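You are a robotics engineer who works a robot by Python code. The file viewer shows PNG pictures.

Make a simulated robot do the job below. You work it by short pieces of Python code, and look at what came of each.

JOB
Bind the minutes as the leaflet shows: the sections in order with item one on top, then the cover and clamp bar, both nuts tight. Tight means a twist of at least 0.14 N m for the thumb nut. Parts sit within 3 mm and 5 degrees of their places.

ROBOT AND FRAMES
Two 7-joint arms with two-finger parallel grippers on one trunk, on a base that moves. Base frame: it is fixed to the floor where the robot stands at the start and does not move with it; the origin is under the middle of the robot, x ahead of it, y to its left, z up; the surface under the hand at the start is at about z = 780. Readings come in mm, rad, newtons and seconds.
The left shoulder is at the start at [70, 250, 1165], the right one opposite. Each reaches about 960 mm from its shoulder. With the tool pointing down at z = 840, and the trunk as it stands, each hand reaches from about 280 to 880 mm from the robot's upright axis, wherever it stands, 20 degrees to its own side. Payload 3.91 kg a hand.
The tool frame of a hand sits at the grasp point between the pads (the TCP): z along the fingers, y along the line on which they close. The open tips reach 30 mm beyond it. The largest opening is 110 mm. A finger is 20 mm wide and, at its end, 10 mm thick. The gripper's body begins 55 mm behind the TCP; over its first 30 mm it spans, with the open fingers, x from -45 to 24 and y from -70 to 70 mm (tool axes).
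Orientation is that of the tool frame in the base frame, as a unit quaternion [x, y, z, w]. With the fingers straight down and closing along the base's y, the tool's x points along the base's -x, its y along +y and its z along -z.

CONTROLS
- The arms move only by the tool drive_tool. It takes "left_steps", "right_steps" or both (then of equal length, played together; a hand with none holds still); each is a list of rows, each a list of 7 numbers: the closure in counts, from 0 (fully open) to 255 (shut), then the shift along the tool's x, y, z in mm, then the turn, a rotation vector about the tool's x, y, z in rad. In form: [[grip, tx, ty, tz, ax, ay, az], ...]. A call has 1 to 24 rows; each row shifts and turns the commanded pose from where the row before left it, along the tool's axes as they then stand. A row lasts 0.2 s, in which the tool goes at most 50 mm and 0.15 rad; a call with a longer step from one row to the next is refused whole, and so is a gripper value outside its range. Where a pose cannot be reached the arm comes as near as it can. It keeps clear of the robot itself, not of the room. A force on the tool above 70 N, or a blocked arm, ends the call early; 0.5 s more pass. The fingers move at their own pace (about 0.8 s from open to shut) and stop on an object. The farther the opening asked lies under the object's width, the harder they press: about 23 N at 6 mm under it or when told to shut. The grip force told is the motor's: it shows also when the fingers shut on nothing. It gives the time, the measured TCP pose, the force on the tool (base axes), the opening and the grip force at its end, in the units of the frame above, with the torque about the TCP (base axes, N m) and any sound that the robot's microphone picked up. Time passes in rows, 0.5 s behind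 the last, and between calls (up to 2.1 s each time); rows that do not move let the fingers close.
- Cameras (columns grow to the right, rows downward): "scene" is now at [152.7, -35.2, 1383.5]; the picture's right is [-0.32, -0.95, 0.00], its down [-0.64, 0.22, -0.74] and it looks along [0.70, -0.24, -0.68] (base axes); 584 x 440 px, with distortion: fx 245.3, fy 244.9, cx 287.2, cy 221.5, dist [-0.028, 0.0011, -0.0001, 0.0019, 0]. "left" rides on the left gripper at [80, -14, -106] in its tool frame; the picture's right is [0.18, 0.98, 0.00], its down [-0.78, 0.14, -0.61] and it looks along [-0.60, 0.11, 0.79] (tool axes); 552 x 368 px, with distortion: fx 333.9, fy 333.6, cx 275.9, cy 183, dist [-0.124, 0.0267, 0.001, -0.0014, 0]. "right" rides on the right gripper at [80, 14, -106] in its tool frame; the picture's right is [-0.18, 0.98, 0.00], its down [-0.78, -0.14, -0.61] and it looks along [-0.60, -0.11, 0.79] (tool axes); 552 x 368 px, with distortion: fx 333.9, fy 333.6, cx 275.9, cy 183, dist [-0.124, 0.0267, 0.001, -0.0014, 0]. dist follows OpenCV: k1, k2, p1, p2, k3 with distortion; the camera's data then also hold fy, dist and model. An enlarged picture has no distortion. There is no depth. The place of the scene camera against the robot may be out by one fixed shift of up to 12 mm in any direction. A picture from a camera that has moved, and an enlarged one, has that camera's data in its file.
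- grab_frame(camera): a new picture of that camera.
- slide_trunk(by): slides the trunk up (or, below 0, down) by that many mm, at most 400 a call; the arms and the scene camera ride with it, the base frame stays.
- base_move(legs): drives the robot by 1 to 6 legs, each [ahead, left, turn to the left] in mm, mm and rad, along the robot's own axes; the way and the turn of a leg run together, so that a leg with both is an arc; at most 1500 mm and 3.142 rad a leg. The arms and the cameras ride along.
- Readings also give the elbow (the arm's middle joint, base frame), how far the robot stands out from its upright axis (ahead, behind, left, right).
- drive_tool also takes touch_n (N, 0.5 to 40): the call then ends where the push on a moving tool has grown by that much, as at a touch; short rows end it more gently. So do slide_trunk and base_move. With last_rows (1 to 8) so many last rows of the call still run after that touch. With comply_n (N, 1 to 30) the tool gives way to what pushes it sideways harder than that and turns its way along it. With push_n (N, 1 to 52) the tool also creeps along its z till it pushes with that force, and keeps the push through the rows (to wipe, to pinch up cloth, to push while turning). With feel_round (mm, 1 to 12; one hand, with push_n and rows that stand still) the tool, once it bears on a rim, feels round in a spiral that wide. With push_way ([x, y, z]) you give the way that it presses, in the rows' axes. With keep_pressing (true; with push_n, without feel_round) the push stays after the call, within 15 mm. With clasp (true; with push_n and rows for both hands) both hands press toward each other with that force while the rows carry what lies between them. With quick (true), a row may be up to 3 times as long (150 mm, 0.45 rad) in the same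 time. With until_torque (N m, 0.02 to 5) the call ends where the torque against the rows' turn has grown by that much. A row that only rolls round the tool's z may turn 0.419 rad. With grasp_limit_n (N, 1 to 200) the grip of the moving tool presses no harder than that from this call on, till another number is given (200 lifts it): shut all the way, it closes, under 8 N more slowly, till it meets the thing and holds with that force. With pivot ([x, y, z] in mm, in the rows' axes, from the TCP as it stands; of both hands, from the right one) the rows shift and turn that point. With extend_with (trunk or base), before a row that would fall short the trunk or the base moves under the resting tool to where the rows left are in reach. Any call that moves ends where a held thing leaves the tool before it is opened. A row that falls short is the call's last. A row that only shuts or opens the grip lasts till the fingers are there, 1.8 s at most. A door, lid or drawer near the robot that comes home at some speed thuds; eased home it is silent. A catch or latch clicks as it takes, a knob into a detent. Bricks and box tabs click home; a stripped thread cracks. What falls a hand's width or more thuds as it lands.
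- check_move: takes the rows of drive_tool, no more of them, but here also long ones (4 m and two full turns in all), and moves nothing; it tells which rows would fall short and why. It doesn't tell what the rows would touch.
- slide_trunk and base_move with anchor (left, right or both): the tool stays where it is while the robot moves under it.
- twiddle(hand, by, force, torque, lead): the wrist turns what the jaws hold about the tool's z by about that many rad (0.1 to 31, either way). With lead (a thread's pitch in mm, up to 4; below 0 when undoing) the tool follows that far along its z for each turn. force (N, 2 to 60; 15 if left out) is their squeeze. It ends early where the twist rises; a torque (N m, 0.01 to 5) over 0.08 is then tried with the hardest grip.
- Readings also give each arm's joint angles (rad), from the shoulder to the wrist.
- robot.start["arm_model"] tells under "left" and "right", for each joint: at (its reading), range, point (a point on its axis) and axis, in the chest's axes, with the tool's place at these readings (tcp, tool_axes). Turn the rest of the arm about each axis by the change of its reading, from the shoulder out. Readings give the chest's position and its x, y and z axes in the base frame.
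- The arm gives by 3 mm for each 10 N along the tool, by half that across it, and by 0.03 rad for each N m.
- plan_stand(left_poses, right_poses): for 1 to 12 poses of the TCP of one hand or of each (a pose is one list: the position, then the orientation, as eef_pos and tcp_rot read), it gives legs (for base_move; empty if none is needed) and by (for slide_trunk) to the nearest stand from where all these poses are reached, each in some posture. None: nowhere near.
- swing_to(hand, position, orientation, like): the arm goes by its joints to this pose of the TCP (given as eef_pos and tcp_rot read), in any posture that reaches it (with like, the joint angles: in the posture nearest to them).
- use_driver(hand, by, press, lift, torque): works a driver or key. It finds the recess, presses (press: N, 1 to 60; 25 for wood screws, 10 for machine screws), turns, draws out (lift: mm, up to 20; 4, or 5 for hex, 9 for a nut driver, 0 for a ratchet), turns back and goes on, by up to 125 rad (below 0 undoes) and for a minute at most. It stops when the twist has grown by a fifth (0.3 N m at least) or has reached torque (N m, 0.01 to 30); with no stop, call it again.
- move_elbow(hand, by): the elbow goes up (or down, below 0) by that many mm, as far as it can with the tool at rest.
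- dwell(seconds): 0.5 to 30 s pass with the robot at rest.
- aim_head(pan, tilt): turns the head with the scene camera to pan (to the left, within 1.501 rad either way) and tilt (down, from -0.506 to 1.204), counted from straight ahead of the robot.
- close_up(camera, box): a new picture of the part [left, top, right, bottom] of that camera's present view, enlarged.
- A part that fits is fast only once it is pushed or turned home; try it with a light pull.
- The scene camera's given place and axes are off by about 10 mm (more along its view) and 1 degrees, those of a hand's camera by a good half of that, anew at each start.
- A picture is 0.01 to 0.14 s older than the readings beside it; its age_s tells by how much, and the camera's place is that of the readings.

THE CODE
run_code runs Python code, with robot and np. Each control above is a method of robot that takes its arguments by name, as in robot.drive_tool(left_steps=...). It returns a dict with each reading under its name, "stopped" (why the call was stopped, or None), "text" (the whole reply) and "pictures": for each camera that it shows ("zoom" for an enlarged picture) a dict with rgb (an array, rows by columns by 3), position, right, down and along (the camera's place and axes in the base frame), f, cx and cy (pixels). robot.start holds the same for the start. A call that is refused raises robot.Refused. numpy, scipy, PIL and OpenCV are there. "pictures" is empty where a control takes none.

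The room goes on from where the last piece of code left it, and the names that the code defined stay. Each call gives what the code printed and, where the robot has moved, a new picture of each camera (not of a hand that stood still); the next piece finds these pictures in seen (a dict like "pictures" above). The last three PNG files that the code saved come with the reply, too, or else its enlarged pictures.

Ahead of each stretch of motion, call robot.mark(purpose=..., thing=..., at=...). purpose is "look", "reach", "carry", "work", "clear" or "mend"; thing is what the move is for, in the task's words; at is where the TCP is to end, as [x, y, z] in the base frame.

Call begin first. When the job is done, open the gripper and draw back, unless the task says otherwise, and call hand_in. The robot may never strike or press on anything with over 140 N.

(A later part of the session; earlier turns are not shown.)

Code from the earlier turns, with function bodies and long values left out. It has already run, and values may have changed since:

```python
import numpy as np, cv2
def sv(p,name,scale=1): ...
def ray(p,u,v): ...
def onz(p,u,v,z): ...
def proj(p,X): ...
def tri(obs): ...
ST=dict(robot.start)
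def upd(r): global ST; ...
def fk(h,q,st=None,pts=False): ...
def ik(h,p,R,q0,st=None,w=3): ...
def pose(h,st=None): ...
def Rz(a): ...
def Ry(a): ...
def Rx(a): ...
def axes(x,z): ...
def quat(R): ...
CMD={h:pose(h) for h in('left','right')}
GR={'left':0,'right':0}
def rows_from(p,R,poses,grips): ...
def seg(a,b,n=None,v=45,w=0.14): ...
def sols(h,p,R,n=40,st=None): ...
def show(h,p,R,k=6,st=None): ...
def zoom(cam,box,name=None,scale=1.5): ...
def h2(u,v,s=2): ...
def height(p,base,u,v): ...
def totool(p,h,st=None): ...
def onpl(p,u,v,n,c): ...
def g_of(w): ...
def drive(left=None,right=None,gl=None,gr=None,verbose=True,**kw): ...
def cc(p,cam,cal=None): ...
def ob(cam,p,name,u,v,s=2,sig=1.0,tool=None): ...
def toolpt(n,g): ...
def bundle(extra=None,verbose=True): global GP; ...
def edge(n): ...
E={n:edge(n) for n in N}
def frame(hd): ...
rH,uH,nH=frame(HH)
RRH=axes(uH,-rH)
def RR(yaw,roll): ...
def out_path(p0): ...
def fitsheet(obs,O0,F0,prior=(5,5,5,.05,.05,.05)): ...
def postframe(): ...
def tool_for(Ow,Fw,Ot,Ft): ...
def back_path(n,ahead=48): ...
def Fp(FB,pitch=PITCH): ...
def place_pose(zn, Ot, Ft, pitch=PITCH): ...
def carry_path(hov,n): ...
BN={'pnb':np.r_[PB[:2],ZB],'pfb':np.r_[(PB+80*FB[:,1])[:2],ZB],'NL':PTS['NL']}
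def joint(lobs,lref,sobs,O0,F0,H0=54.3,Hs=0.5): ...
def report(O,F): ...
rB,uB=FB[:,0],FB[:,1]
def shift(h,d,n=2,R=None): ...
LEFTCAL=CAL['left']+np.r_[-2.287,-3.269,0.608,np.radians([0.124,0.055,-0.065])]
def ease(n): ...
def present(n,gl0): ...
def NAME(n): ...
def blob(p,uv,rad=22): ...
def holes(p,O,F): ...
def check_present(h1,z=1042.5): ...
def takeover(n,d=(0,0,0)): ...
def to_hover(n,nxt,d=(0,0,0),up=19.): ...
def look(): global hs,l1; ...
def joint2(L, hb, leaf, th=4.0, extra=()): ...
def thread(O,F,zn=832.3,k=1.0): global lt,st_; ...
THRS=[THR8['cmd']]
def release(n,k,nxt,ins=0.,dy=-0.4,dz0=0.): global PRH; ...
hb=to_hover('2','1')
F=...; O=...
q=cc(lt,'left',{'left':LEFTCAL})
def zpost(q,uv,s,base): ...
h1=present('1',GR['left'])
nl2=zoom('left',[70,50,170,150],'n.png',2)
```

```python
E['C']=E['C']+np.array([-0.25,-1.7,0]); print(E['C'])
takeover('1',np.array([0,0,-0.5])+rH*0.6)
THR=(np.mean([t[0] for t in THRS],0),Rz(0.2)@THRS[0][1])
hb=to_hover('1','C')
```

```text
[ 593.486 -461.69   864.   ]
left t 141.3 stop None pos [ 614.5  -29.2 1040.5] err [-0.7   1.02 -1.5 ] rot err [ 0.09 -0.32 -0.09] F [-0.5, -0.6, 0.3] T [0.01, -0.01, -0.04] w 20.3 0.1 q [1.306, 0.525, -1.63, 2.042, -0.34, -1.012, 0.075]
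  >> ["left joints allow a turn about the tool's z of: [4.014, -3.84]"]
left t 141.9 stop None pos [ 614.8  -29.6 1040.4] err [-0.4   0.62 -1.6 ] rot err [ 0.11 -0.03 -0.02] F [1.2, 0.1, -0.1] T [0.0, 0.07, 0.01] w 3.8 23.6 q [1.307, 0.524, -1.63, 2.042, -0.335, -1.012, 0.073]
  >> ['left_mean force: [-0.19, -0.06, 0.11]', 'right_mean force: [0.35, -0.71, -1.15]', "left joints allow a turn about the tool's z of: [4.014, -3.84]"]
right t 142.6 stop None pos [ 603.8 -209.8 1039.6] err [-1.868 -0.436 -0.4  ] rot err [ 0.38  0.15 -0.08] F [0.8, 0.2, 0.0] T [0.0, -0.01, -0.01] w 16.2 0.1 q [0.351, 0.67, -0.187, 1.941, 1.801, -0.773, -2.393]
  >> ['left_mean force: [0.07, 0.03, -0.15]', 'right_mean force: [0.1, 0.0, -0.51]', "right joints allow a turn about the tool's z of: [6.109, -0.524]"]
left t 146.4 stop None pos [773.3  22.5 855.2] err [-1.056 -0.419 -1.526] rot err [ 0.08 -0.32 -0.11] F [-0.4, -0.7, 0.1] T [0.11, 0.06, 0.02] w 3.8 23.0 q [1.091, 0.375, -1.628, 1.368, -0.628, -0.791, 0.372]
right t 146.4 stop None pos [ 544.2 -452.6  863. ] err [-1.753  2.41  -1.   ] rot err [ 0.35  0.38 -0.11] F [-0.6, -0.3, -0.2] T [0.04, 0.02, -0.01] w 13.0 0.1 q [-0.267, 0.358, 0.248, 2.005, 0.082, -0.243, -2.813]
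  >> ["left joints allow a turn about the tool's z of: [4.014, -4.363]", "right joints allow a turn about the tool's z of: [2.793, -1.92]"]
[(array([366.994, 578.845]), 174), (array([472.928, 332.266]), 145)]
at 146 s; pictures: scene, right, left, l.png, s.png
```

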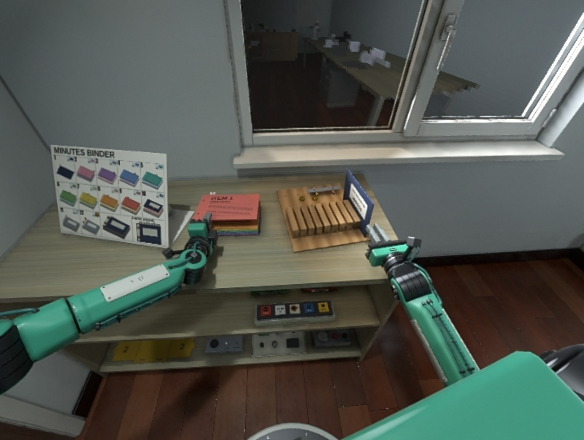

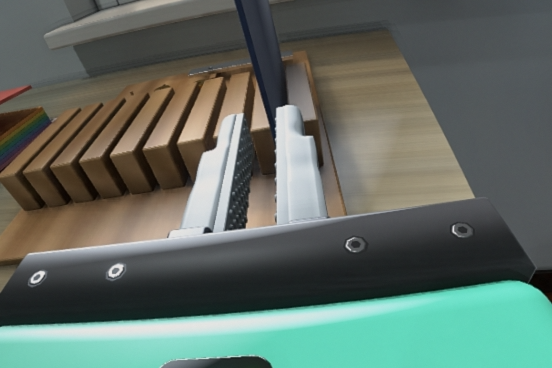

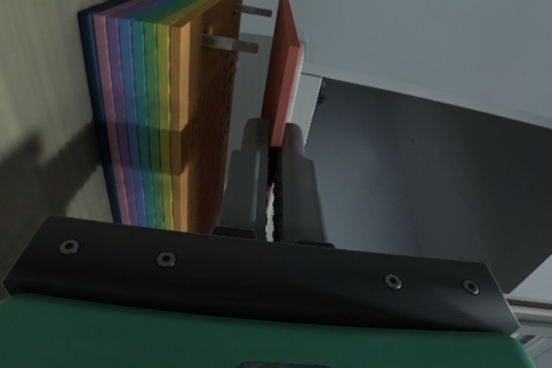

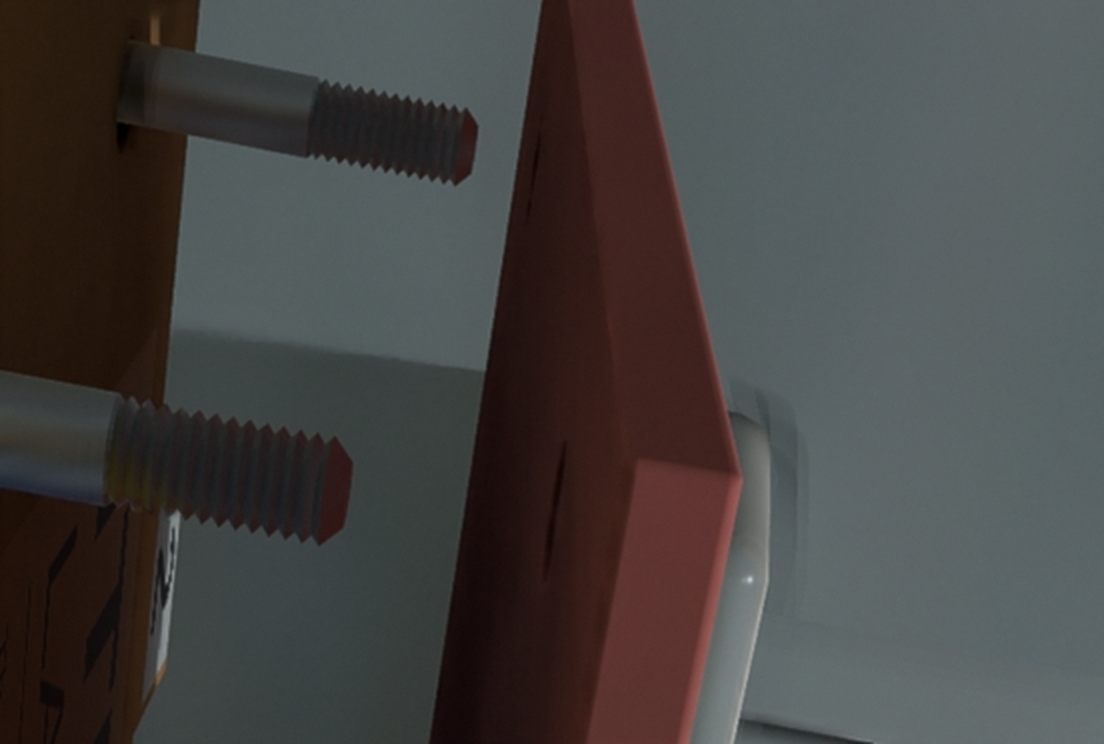

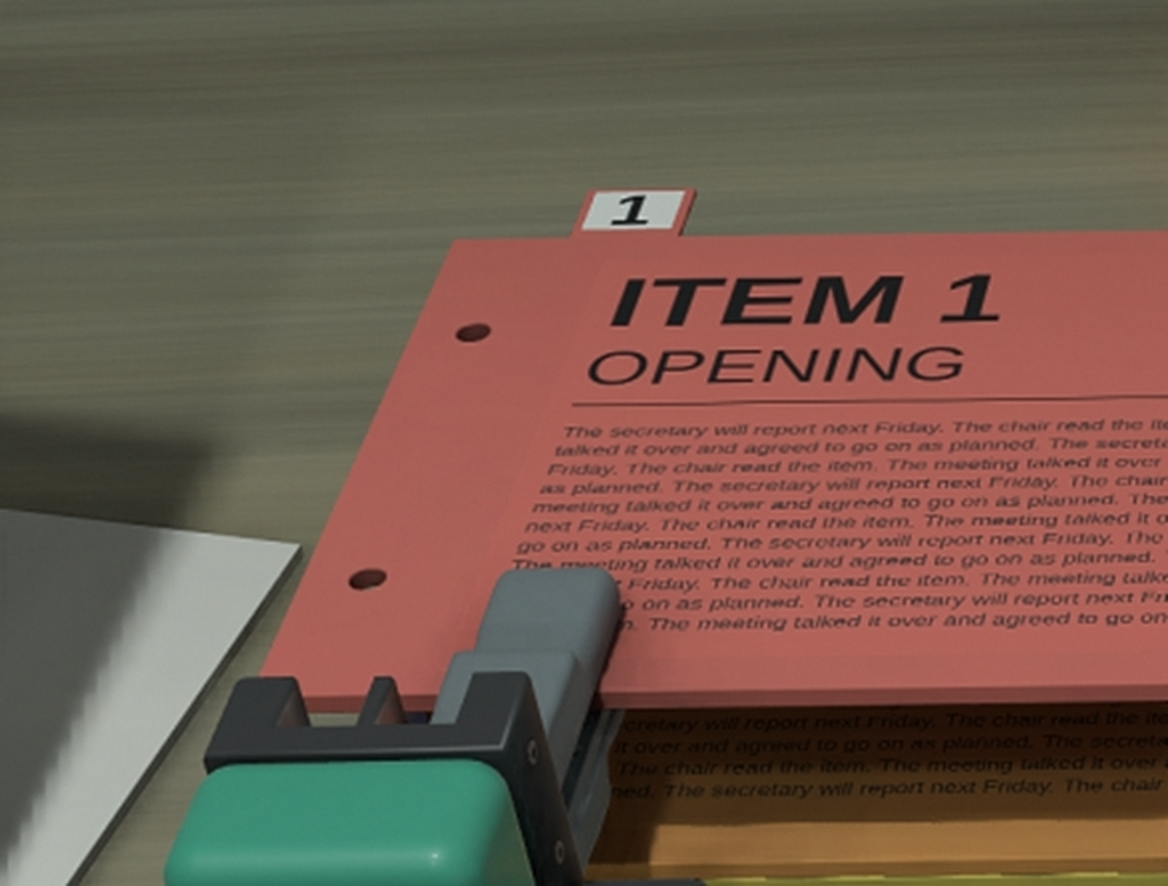

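```python
O,F=joint2({'pnt':(348,494),'pft':(474,148),'pns':(111,448),'pfs':(311,116),'hnb':(556,514),'hfb':(535,169),'NL':(743,476),'NLb':(637,458)},hb,(302,545))
r=thread(O-uB*0.1+rB*0.25,F,zn=832.3)
ns1=zoom('scene',[292,175,348,215],'n.png',2)
```

```text
leaf shift [0.316 1.009] res [-0.1 -0.4 -0.4  1.1  0.1 -0.4 -0.6  0.4  0.9  0.9  1.  -1.7  0.3 -0.  -0.8 -0.6  0.1  0.3  2.1  1.1]
near hole off (r,u,z) [ -0.481   1.253 850.795]  far [  0.355   1.062 845.334] rot [-3.914  0.18  -0.605]
shift [-0.187 -1.057  0.   ] yaw 0.6001189732800717 down 18.49540295880763
left t 148.1 stop None pos [772.9  21.4 835.4] err [-0.652 -1.069 -2.831] rot err [ 0.38 -0.02 -0.02] F [0.5, 0.8, 0.1] T [0.06, 0.06, -0.01] w 3.8 22.9 q [1.061, 0.358, -1.625, 1.332, -0.663, -0.792, 0.393]
  >> ["left joints allow a turn about the tool's z of: [4.014, -4.538]"]
at 148 s; pictures: scene, left, l.png, s.png, n.png
```

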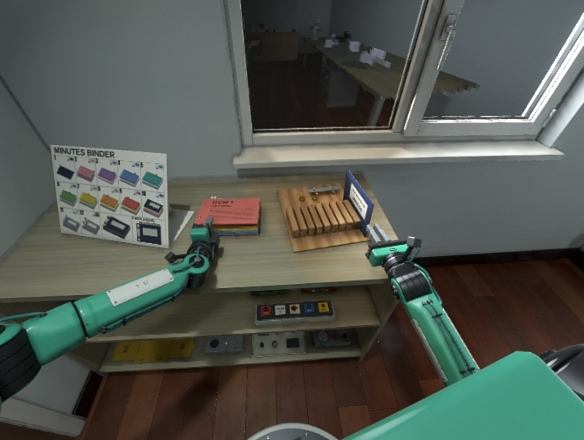

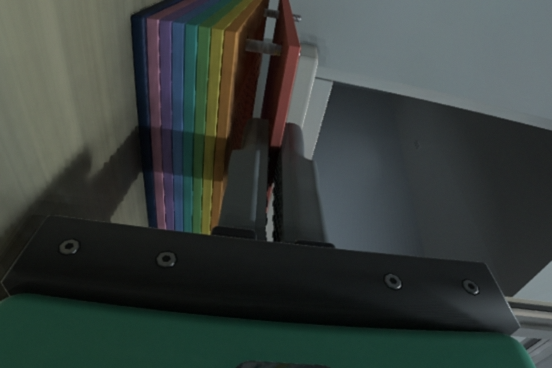

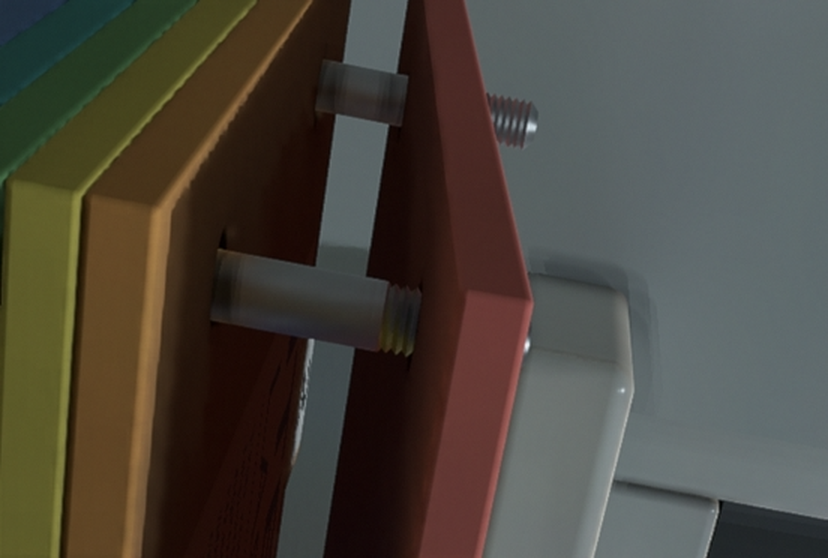

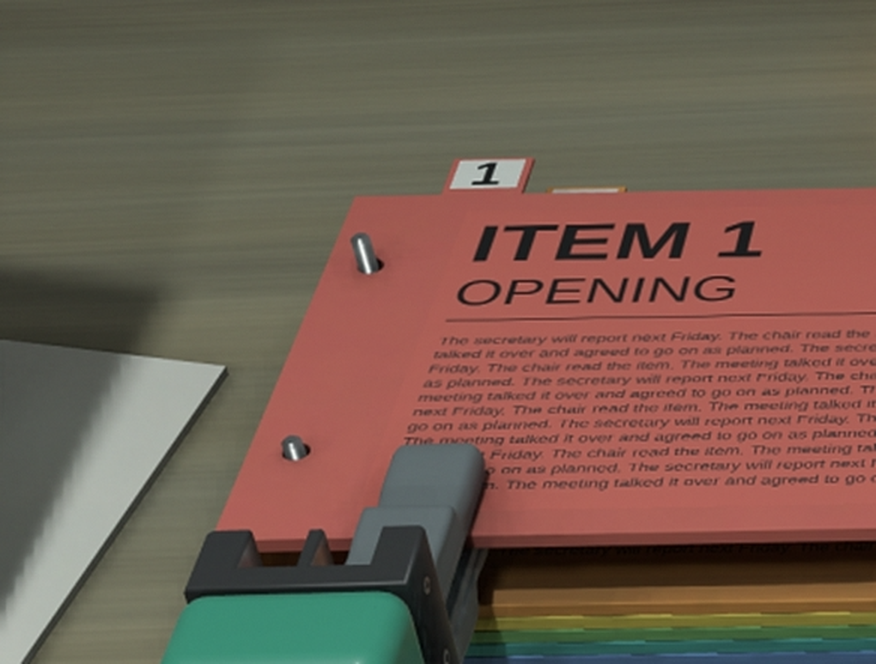

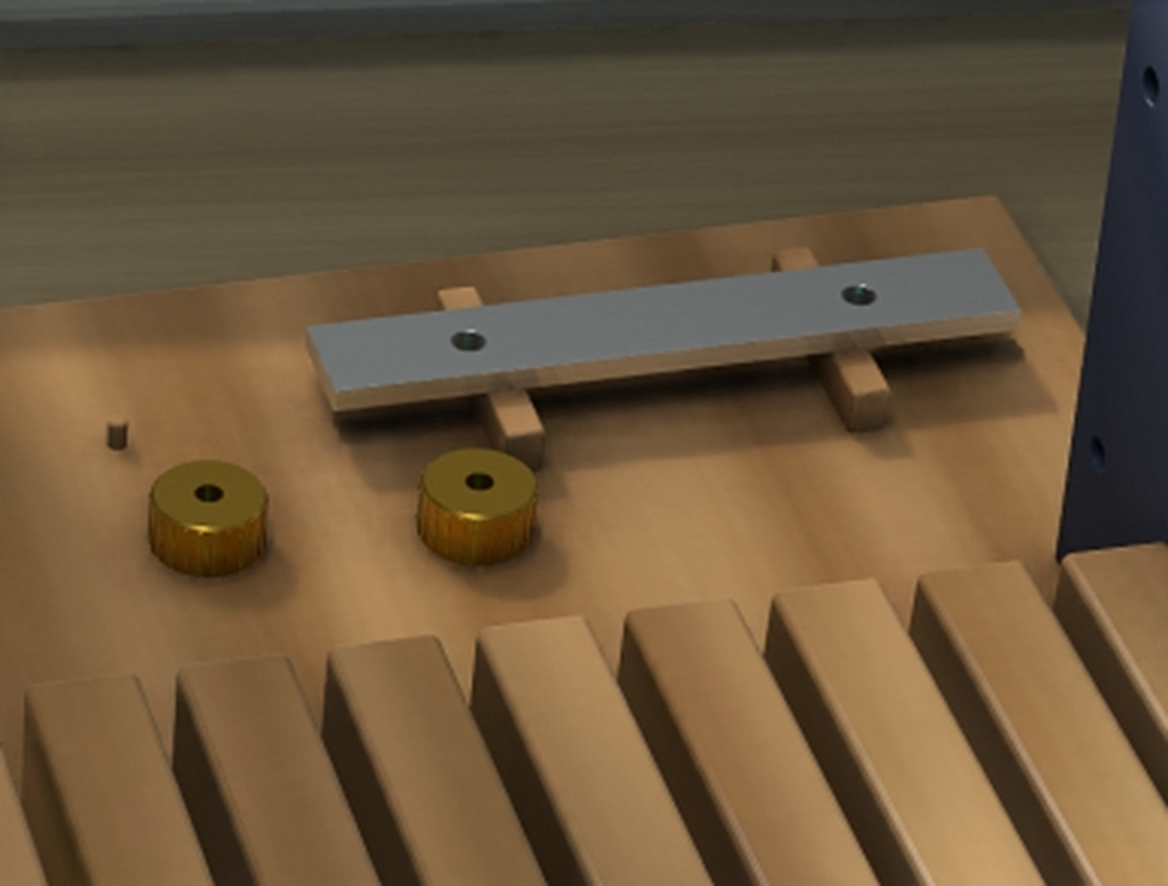

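```python
release('1',7,'C',ins=0,dy=-1.2,dz0=0.0)
zoom('left',[115,0,305,190],'n.png',1.5)
h1=present('C',GR['left']); o=check_present(h1)
```

```text
left t 150.0 stop None pos [732.   35.  841.2] err [-1.498 -0.105 -0.031] rot err [ 0.01 -0.08 -0.24] F [0.1, 0.7, -0.5] T [-0.01, 0.0, -0.01] w 12.1 0.1 q [1.044, 0.438, -1.641, 1.496, -0.653, -0.876, 0.356]
right t 150.0 stop None pos [ 592.3 -461.9  862.9] err [-1.186  0.99  -1.1  ] rot err [ 0.43  0.38 -0.03] F [-0.2, 0.5, -0.7] T [-0.01, 0.0, -0.01] w 13.0 0.0 q [-0.145, 0.422, 0.178, 1.892, -0.031, -0.251, -2.669]
  >> ["left joints allow a turn about the tool's z of: [4.014, -4.712]", "right joints allow a turn about the tool's z of: [3.142, -1.92]"]
right t 150.6 stop None pos [ 592.1 -462.4  863. ] err [-1.386  0.49  -1.   ] rot err [ 0.35  0.38 -0.11] F [-0.6, -0.9, 1.0] T [-0.06, 0.02, -0.03] w 2.6 22.9 q [-0.145, 0.422, 0.178, 1.892, -0.03, -0.251, -2.669]
  >> ['left_mean force: [0.18, -0.18, 0.0]', 'right_mean force: [-0.07, -0.67, 0.59]', "right joints allow a turn about the tool's z of: [3.142, -1.92]"]
left t 155.1 stop None pos [ 568.2   -1.6 1041.8] err [ 0.331  0.6   -0.7  ] rot err [ 0.01 -0.18  0.05] F [-0.6, 0.2, -0.5] T [0.02, -0.04, 0.0] w 19.6 0.1 q [1.265, 0.613, -1.623, 2.201, -0.361, -1.08, 0.038]
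right t 155.1 stop None pos [ 605.4 -209.8 1040.3] err [-0.268 -0.436  0.3  ] rot err [ 0.33 -0.01  0.43] F [0.8, -0.3, -1.3] T [-0.09, 0.02, -0.01] w 2.6 23.1 q [0.424, 0.843, -0.372, 1.934, 2.011, -0.6, -2.503]
  >> ["left joints allow a turn about the tool's z of: [4.014, -4.189]", "right joints allow a turn about the tool's z of: [6.109, -0.524]"]
holes r,u,area [[ -5.666   2.676 203.   ]
 [ -6.097  82.487 171.   ]]
at 155 s; pictures: scene, right, left, l.png, n.png, h.png
```

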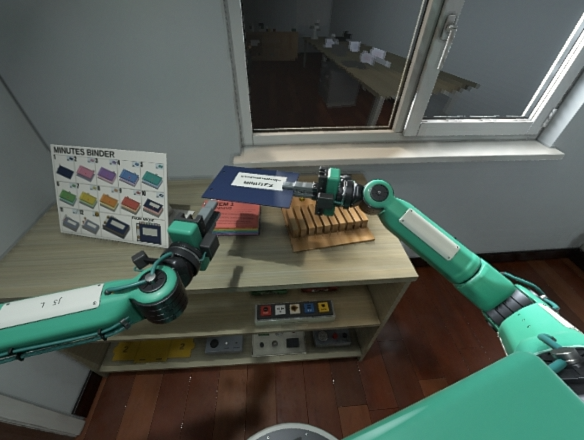

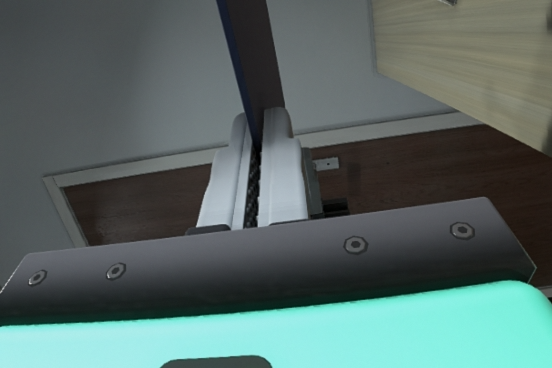

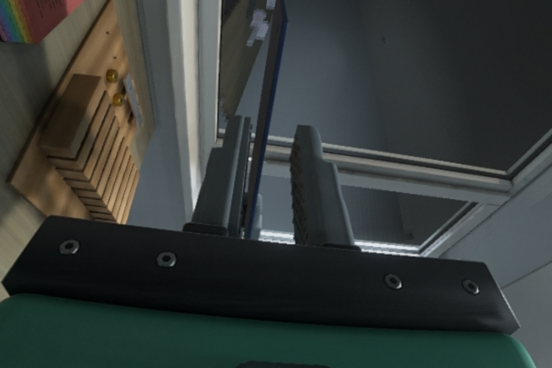

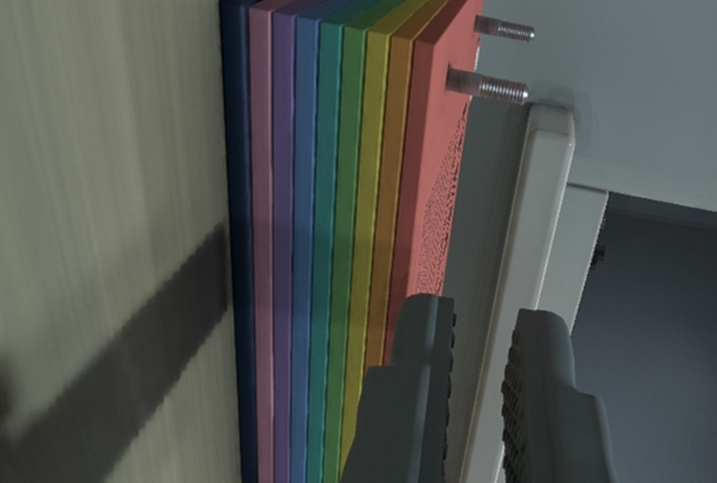

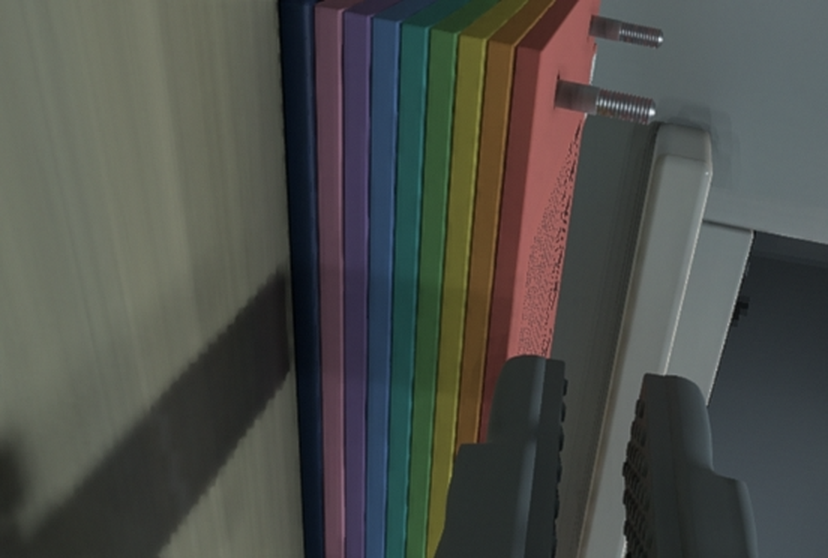

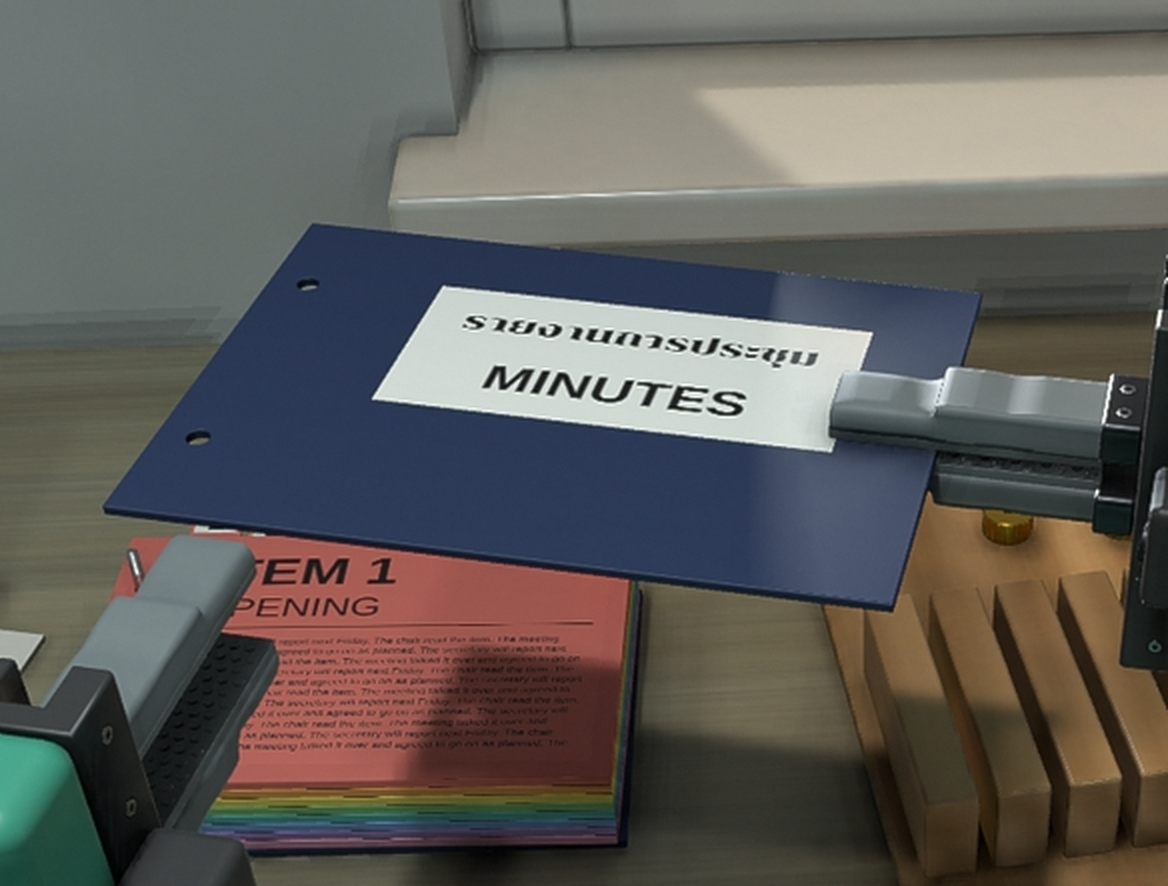

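```python
takeover('C',np.array([0,0,-1.2])+rH*0.7)
THR=(np.mean([t[0] for t in THRS],0),Rz(0.3)@THRS[0][1])
def nxt_path():
    p0=CMD['right'][0]
    P=[(p0+rH*d,RRH) for d in(15,42,60)]
    return P+[P[-1]]*8
hb=to_hover('C',None)
```

```text
left t 156.8 stop None pos [ 614.4  -27.6 1040.9] err [-0.75   2.706 -0.4  ] rot err [ 0.01 -0.18  0.05] F [1.2, 0.1, 0.7] T [-0.02, -0.02, 0.01] w 19.6 0.0 q [1.285, 0.531, -1.607, 2.046, -0.339, -1.005, 0.056]
  >> ["left joints allow a turn about the tool's z of: [4.014, -3.665]"]
left t 157.4 stop None pos [ 614.6  -28.1 1040.8] err [-0.55   2.206 -0.5  ] rot err [ 0.12 -0.21  0.16] F [-0.2, 0.0, -0.7] T [-0.01, 0.02, 0.0] w 2.6 23.0 q [1.286, 0.529, -1.607, 2.044, -0.337, -1.005, 0.054]
  >> ['left_mean force: [0.25, 0.21, 0.38]', 'right_mean force: [-0.43, -0.23, -0.98]', "left joints allow a turn about the tool's z of: [4.014, -3.665]"]
right t 158.0 stop None pos [ 606.  -209.7 1039.4] err [ 0.332 -0.336 -0.6  ] rot err [0.35 0.07 0.36] F [0.2, 0.1, 0.0] T [0.01, 0.0, -0.04] w 16.9 0.2 q [0.424, 0.841, -0.374, 1.932, 2.009, -0.6, -2.505]
  >> ['left_mean force: [-0.13, 0.05, -0.05]', 'right_mean force: [-0.12, -0.24, -0.03]', "right joints allow a turn about the tool's z of: [6.109, -0.524]"]
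left t 161.1 stop None pos [773.5  23.9 856.1] err [-0.756  1.037 -0.689] rot err [ 0.31  0.05 -0.04] F [0.1, 0.1, 0.0] T [0.08, 0.07, -0.04] w 2.6 22.7 q [1.07, 0.382, -1.59, 1.382, -0.623, -0.784, 0.333]
right t 161.1 stop None pos [ 575.6 -262.  1041. ] err [-0.068 -0.674  1.   ] rot err [0.48 0.21 0.18] F [0.3, -0.1, -0.3] T [0.01, 0.0, -0.01] w 12.8 0.0 q [0.257, 0.916, -0.19, 1.967, 2.147, -0.67, -2.601]
  >> ["left joints allow a turn about the tool's z of: [4.014, -4.189]", "right joints allow a turn about the tool's z of: [6.109, -0.524]"]
[(array([368.287, 577.811]), 122), (array([470.364, 332.015]), 103)]
at 161 s; pictures: scene, right, left, l.png, s.png
```

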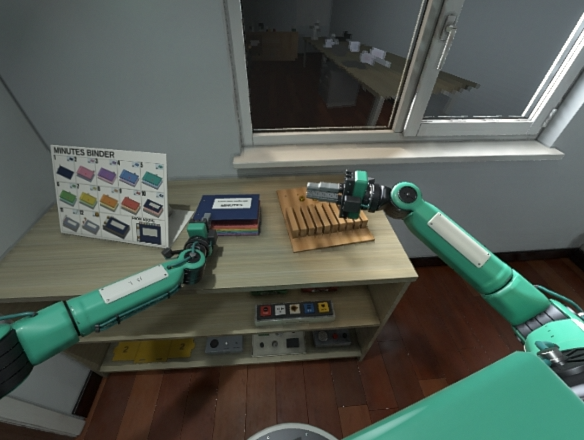

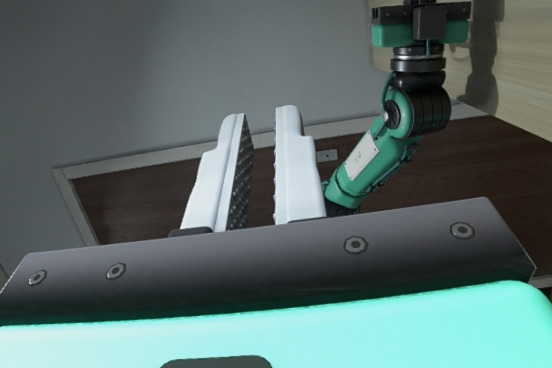

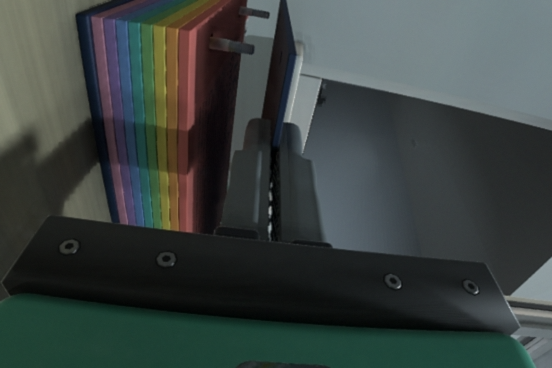

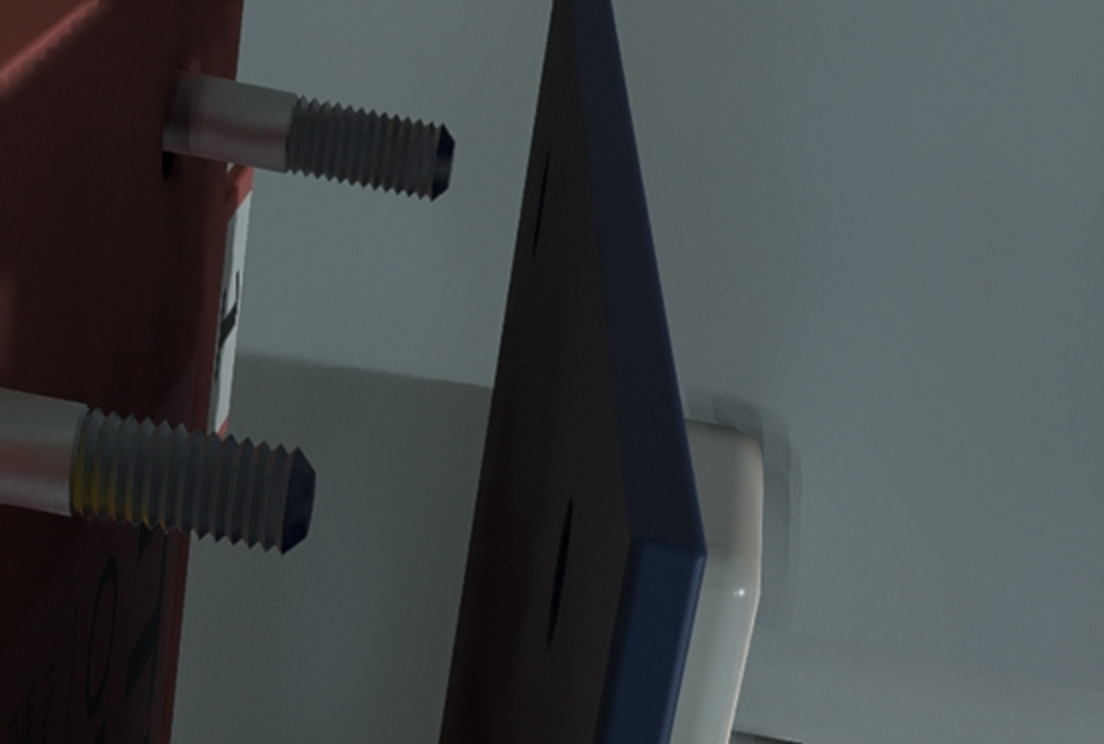

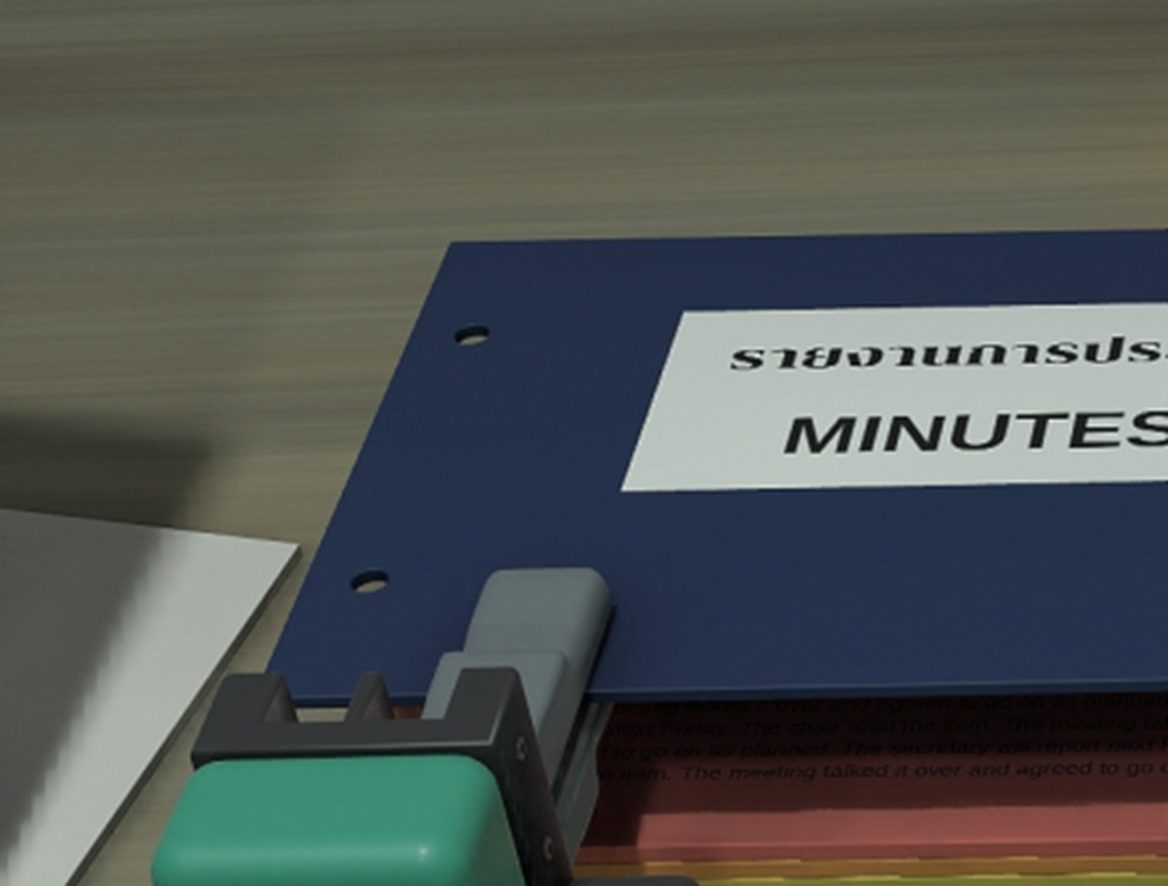

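```python
hb=[(np.array(h2(369,581.5)),0),(np.array(h2(471.5,335.5)),0)]
O,F=joint2({'pnt':(311,503),'pft':(451,164),'pns':(74,457),'pfs':(289,132),'hnb':(560,573),'hfb':(542,202),'NL':(708,553),'NLb':(633,540)},hb,(301,545),th=2.7)
r=thread(O-uB*0.1+rB*0.25,F,zn=833.8)
ls=zoom('left',[170,0,320,170],'n.png',2)
```

```text
leaf shift [0.796 1.099] res [-0.5 -0.4 -0.2  0.7  0.5 -0.2 -0.4  0.4  0.4  0.8  0.5 -1.2 -0.3 -0.3  0.2 -0.2  0.1  0.6  1.3  0.3]
near hole off (r,u,z) [  0.853  -0.652 852.51 ]  far [  0.778  -0.85  846.885] rot [-4.032  0.058  0.052]
shift [-1.065  0.851  0.   ] yaw -0.05405766357836429 down 18.71012544052462
left t 162.7 stop None pos [774.2  24.6 838.1] err [-1.176  0.893  0.021] rot err [ 0.29 -0.18  0.24] F [-2.9, 1.2, -0.5] T [0.06, 0.02, 0.13] w 2.6 22.8 q [1.052, 0.363, -1.606, 1.333, -0.67, -0.778, 0.384]
  >> ["left joints allow a turn about the tool's z of: [4.014, -4.538]"]
at 163 s; pictures: scene, left, l.png, s.png, n.png
```

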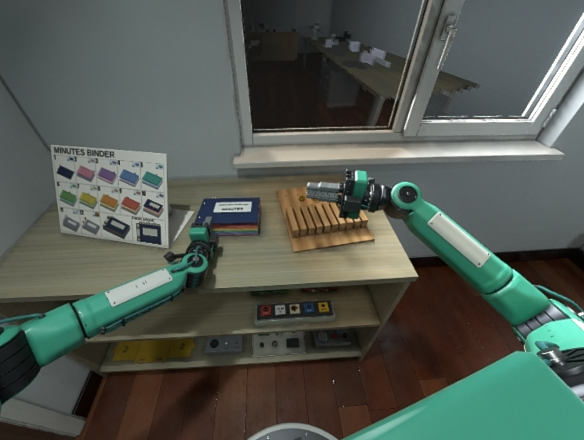

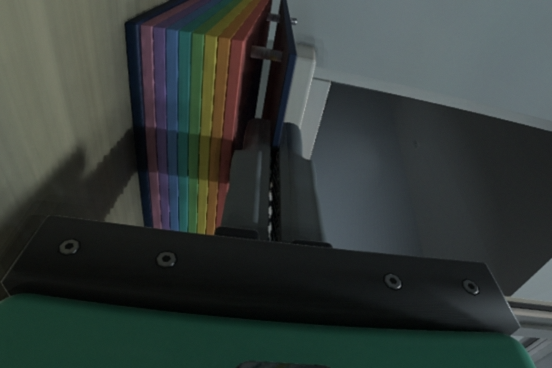

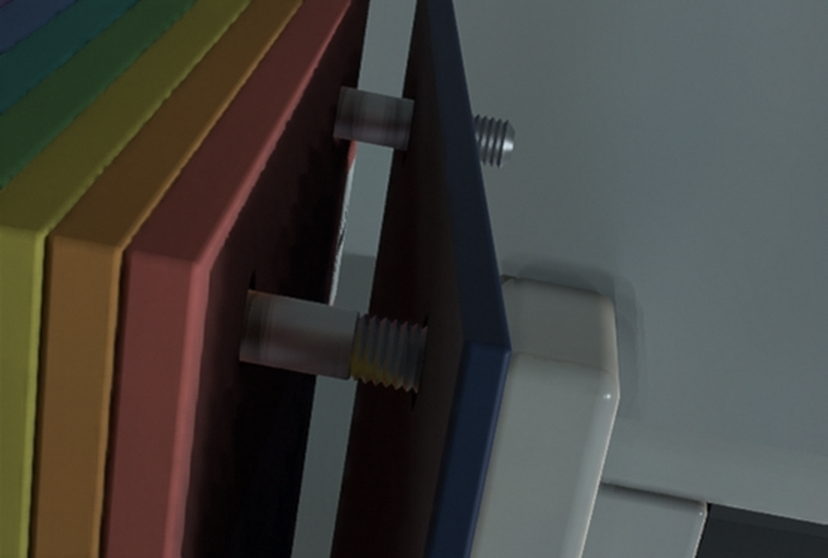

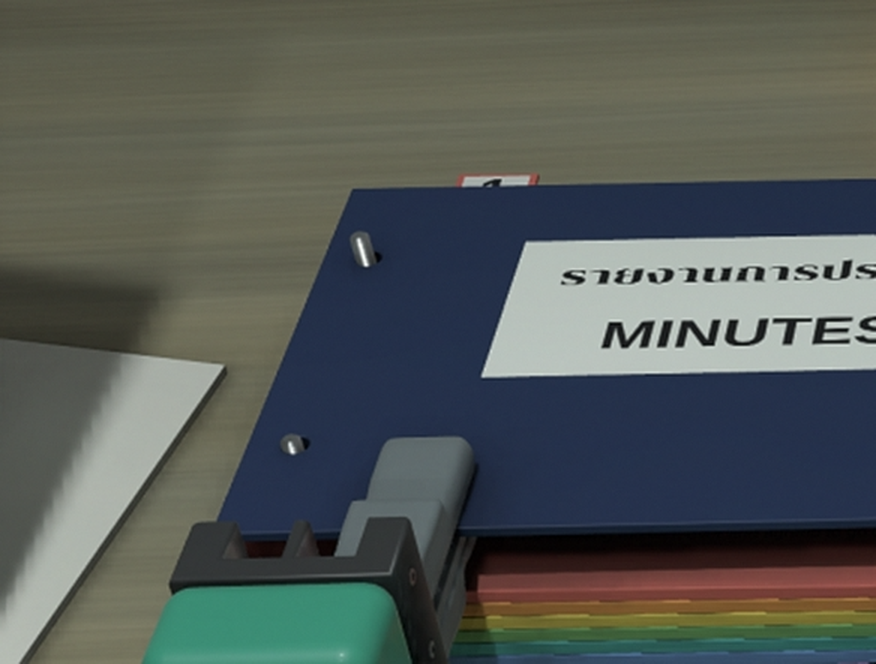

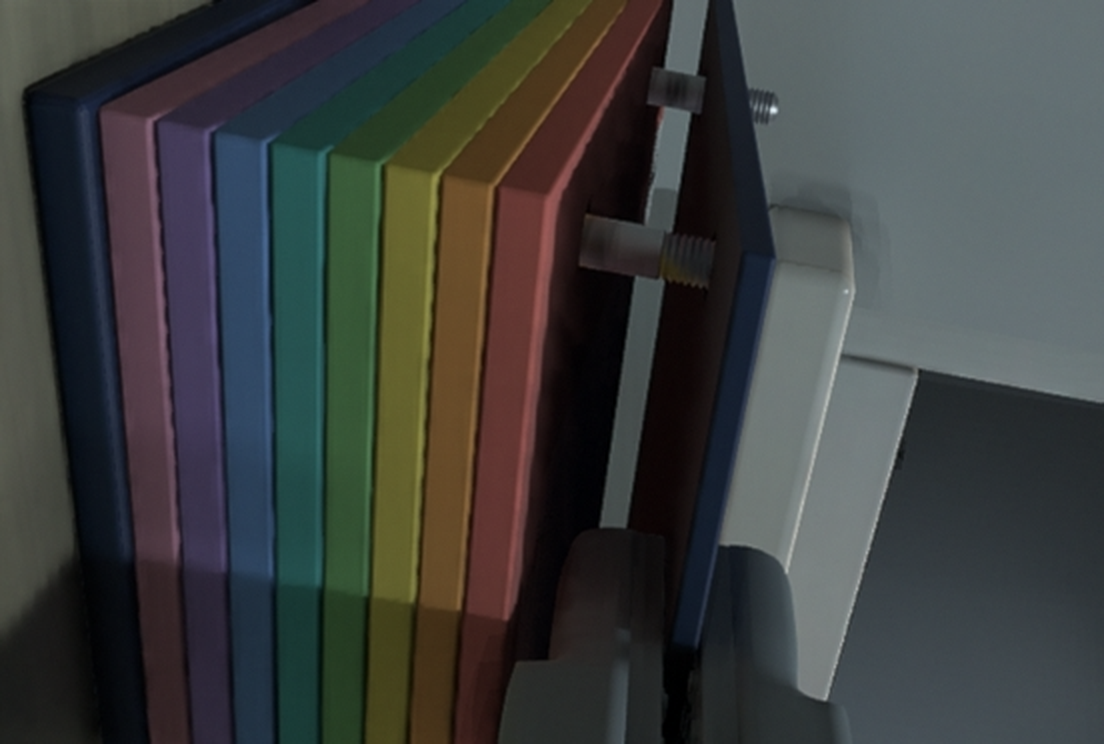

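```python
a=CMD['left']
robot.mark(purpose='clear',thing='cover',at=(a[0]-uB*55).tolist())
Lp=[(a[0]-uB*0.5,a[1])]*2+[(a[0]-uB*d+[0,0,dz],a[1]) for d,dz in((4,0),(12,.2),(21,.4),(30,.8),(42,3),(55,8))]
r=drive(left=Lp,gl=g_of(7.5))
ls=zoom('left',[130,0,330,170],'a.png',2)
hs=zoom('scene',[185,180,280,245],'b.png',2)
q=cc(ns1,'scene'); ql=cc(nl2,'left')
for nm,a_,b_ in(('nut1',(209,493),(534,206)),('nut2',(479,482),(583,381)),('barh1',(468,340),(649,294)),('barh2',(859,294),(713,496)),('bar NL',(334,392),(608,237)),('bar FL',(307,326),(633,180)),('bar NR',(1021,310),(724,587)),('bar NLb',(335,411),(591,236)),('stud',(117,425),(537,69))):
    print(nm,tri([(q,*h2(*a_)),(ql,*h2(*b_))]))
```

```text
left t 165.0 stop None pos [722.7  40.4 846.5] err [-0.224  0.145  0.421] rot err [0.32 0.05 0.24] F [0.2, -0.5, -0.3] T [-0.01, -0.02, 0.01] w 6.5 0.0 q [1.028, 0.464, -1.616, 1.545, -0.648, -0.881, 0.318]
  >> ["left joints allow a turn about the tool's z of: [4.014, -4.712]"]
nut1 (array([ 854.35 , -338.255,  802.622]), [0.33, 0.33])
nut2 (array([ 841.081, -387.886,  802.399]), [0.4, 0.4])
barh1 (array([ 879.572, -402.332,  805.65 ]), [0.36, 0.36])
barh2 (array([ 868.41 , -481.27 ,  805.558]), [0.32, 0.32])
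bar NL (array([ 872.737, -371.234,  805.517]), [0.44, 0.44])
bar FL (array([ 893.316, -374.203,  806.115]), [0.18, 0.18])
bar NR (array([ 854.052, -509.298,  805.066]), [0.55, 0.55])
bar NLb (array([ 872.383, -371.504,  801.337]), [0.57, 0.57])
stud (array([ 888.557, -332.829,  796.192]), [0.63, 0.63])
at 165 s; pictures: scene, left, a.png, b.png
```

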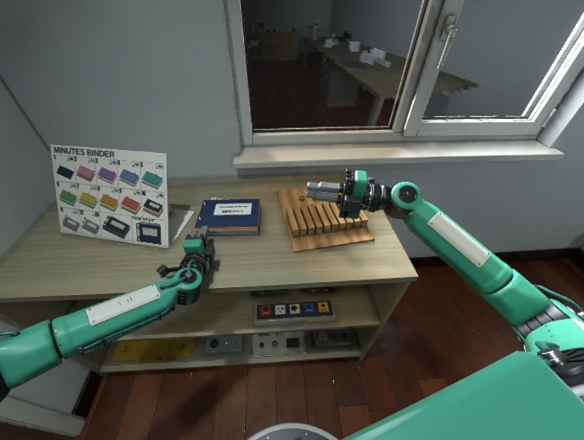

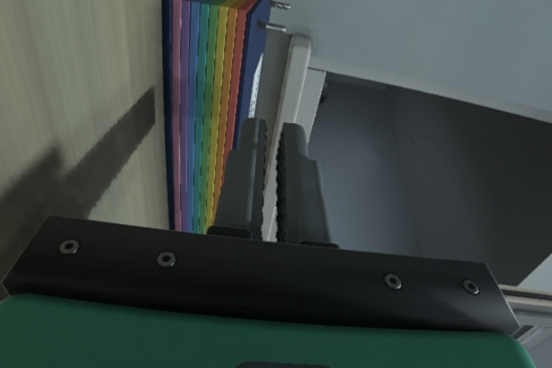

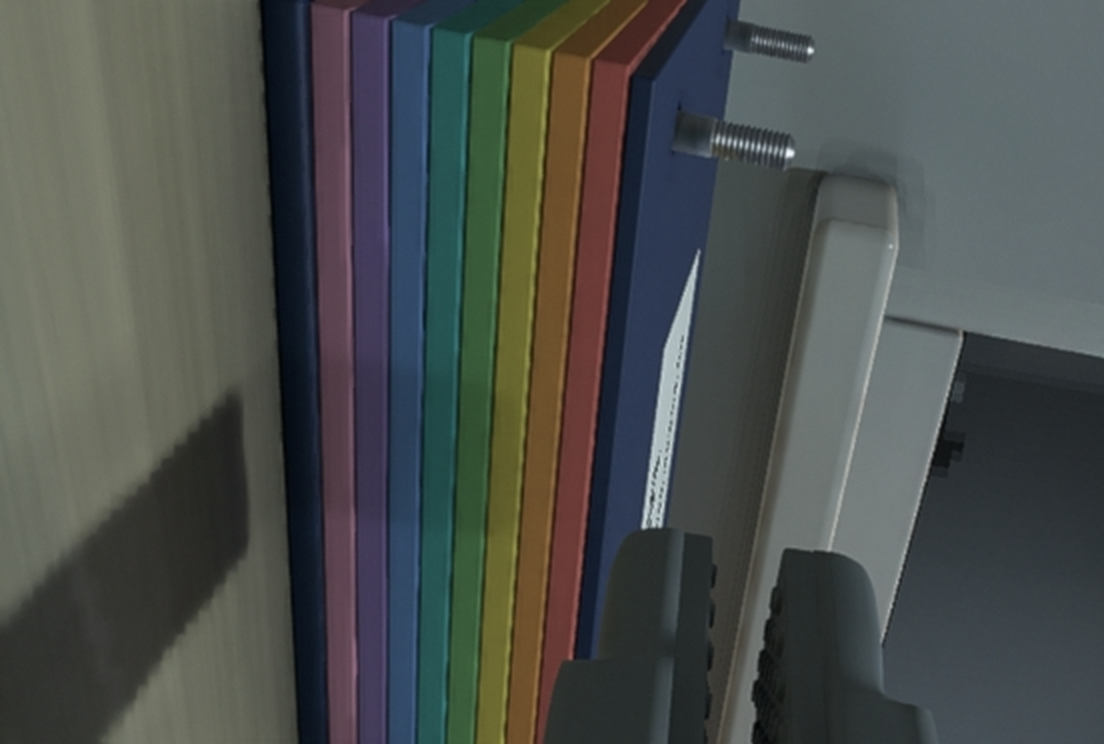

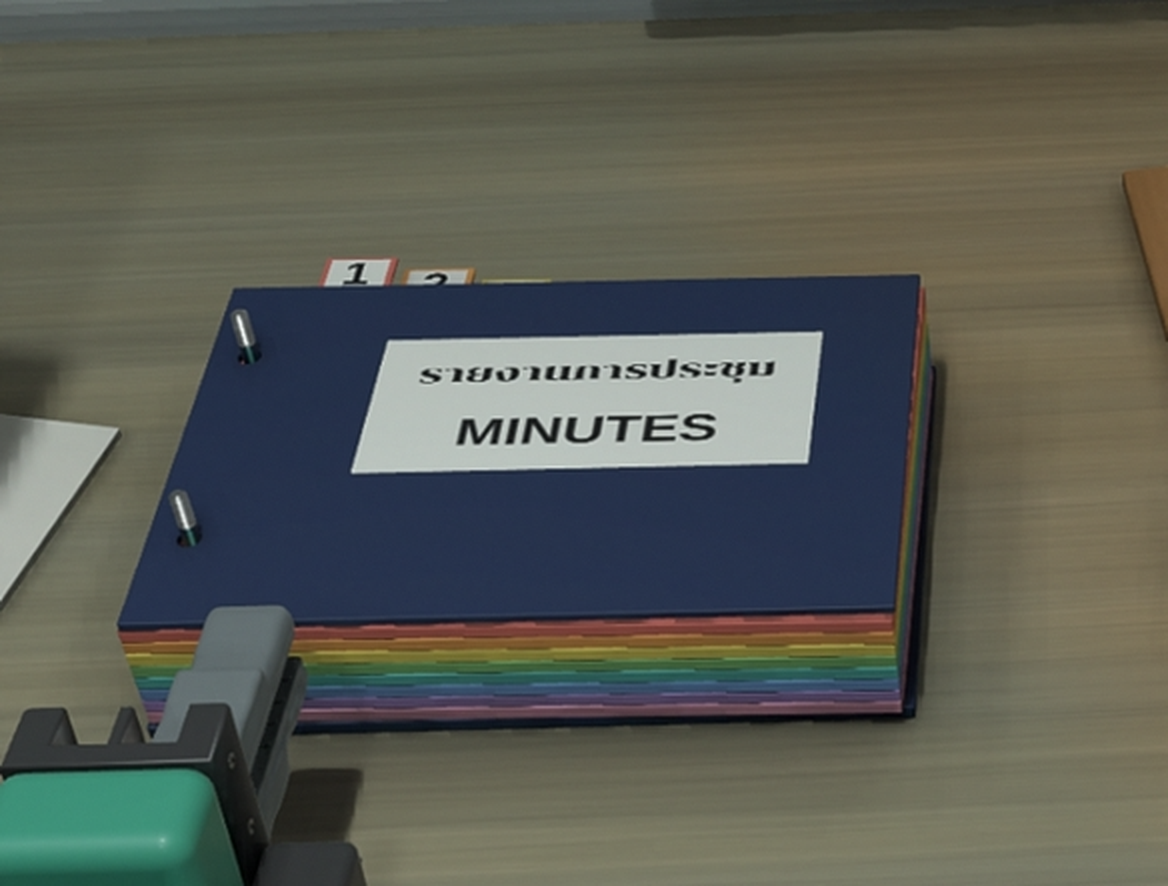

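```python
zb_=zoom('scene',[200,330,420,440],'a.png',1.5)
S=cc(robot.grab_frame(camera='scene')['pictures']['scene'],'scene')
print(ST['stands out'],ST['robot x, y, heading'])
for z in(200,300,400,500,600): print(z,[onz(S,*q,z)[:2].round() for q in((247,438),(270,426),(295,423),(320,428),(337,438))])
print('desk front',onz(S,0,299,780.4),onz(S,417,277,780.4),'floor edge',onz(S,101,372,0),onz(S,358,362,0))
DOWN=axes([-1,0,0],[0,0,-1])
poses=[[874,-442,830]+quat(Rz(-98)@DOWN),[874,-442,900]+quat(Rz(-98)@DOWN),[902,25,900]+quat(Rz(-17.5)@DOWN),[902,25,855]+quat(Rz(-17.5)@DOWN),[826,49,855]+quat(Rz(-17.5)@DOWN)]
print(robot.plan_stand(right_poses=poses)['text'])
```

```text
[755.0, 290.0, 483.0, 652.0] [1.1, 3.6, 0.003]
200 [array([290.,  79.]), array([297., -12.]), array([ 275., -105.]), array([ 229., -189.]), array([ 182., -236.])]
300 [array([278.,  69.]), array([284., -14.]), array([264., -99.]), array([ 222., -175.]), array([ 179., -218.])]
400 [array([266.,  60.]), array([272., -15.]), array([253., -93.]), array([ 215., -162.]), array([ 176., -201.])]
500 [array([254.,  51.]), array([259., -17.]), array([242., -86.]), array([ 208., -149.]), array([ 173., -184.])]
600 [array([242.,  42.]), array([246., -19.]), array([231., -80.]), array([ 201., -136.]), array([ 170., -167.])]
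desk front [726.766 627.635 780.4  ] [ 410.372 -526.603  780.4  ] floor edge [801.54  750.954   0.   ] [ 424.639 -513.353    0.   ]
legs: [[225.0, 0.0, 0.0], [0.0, 0.0, 0.262]]
by: 0.0
at 165 s; pictures: scene, a.png
```

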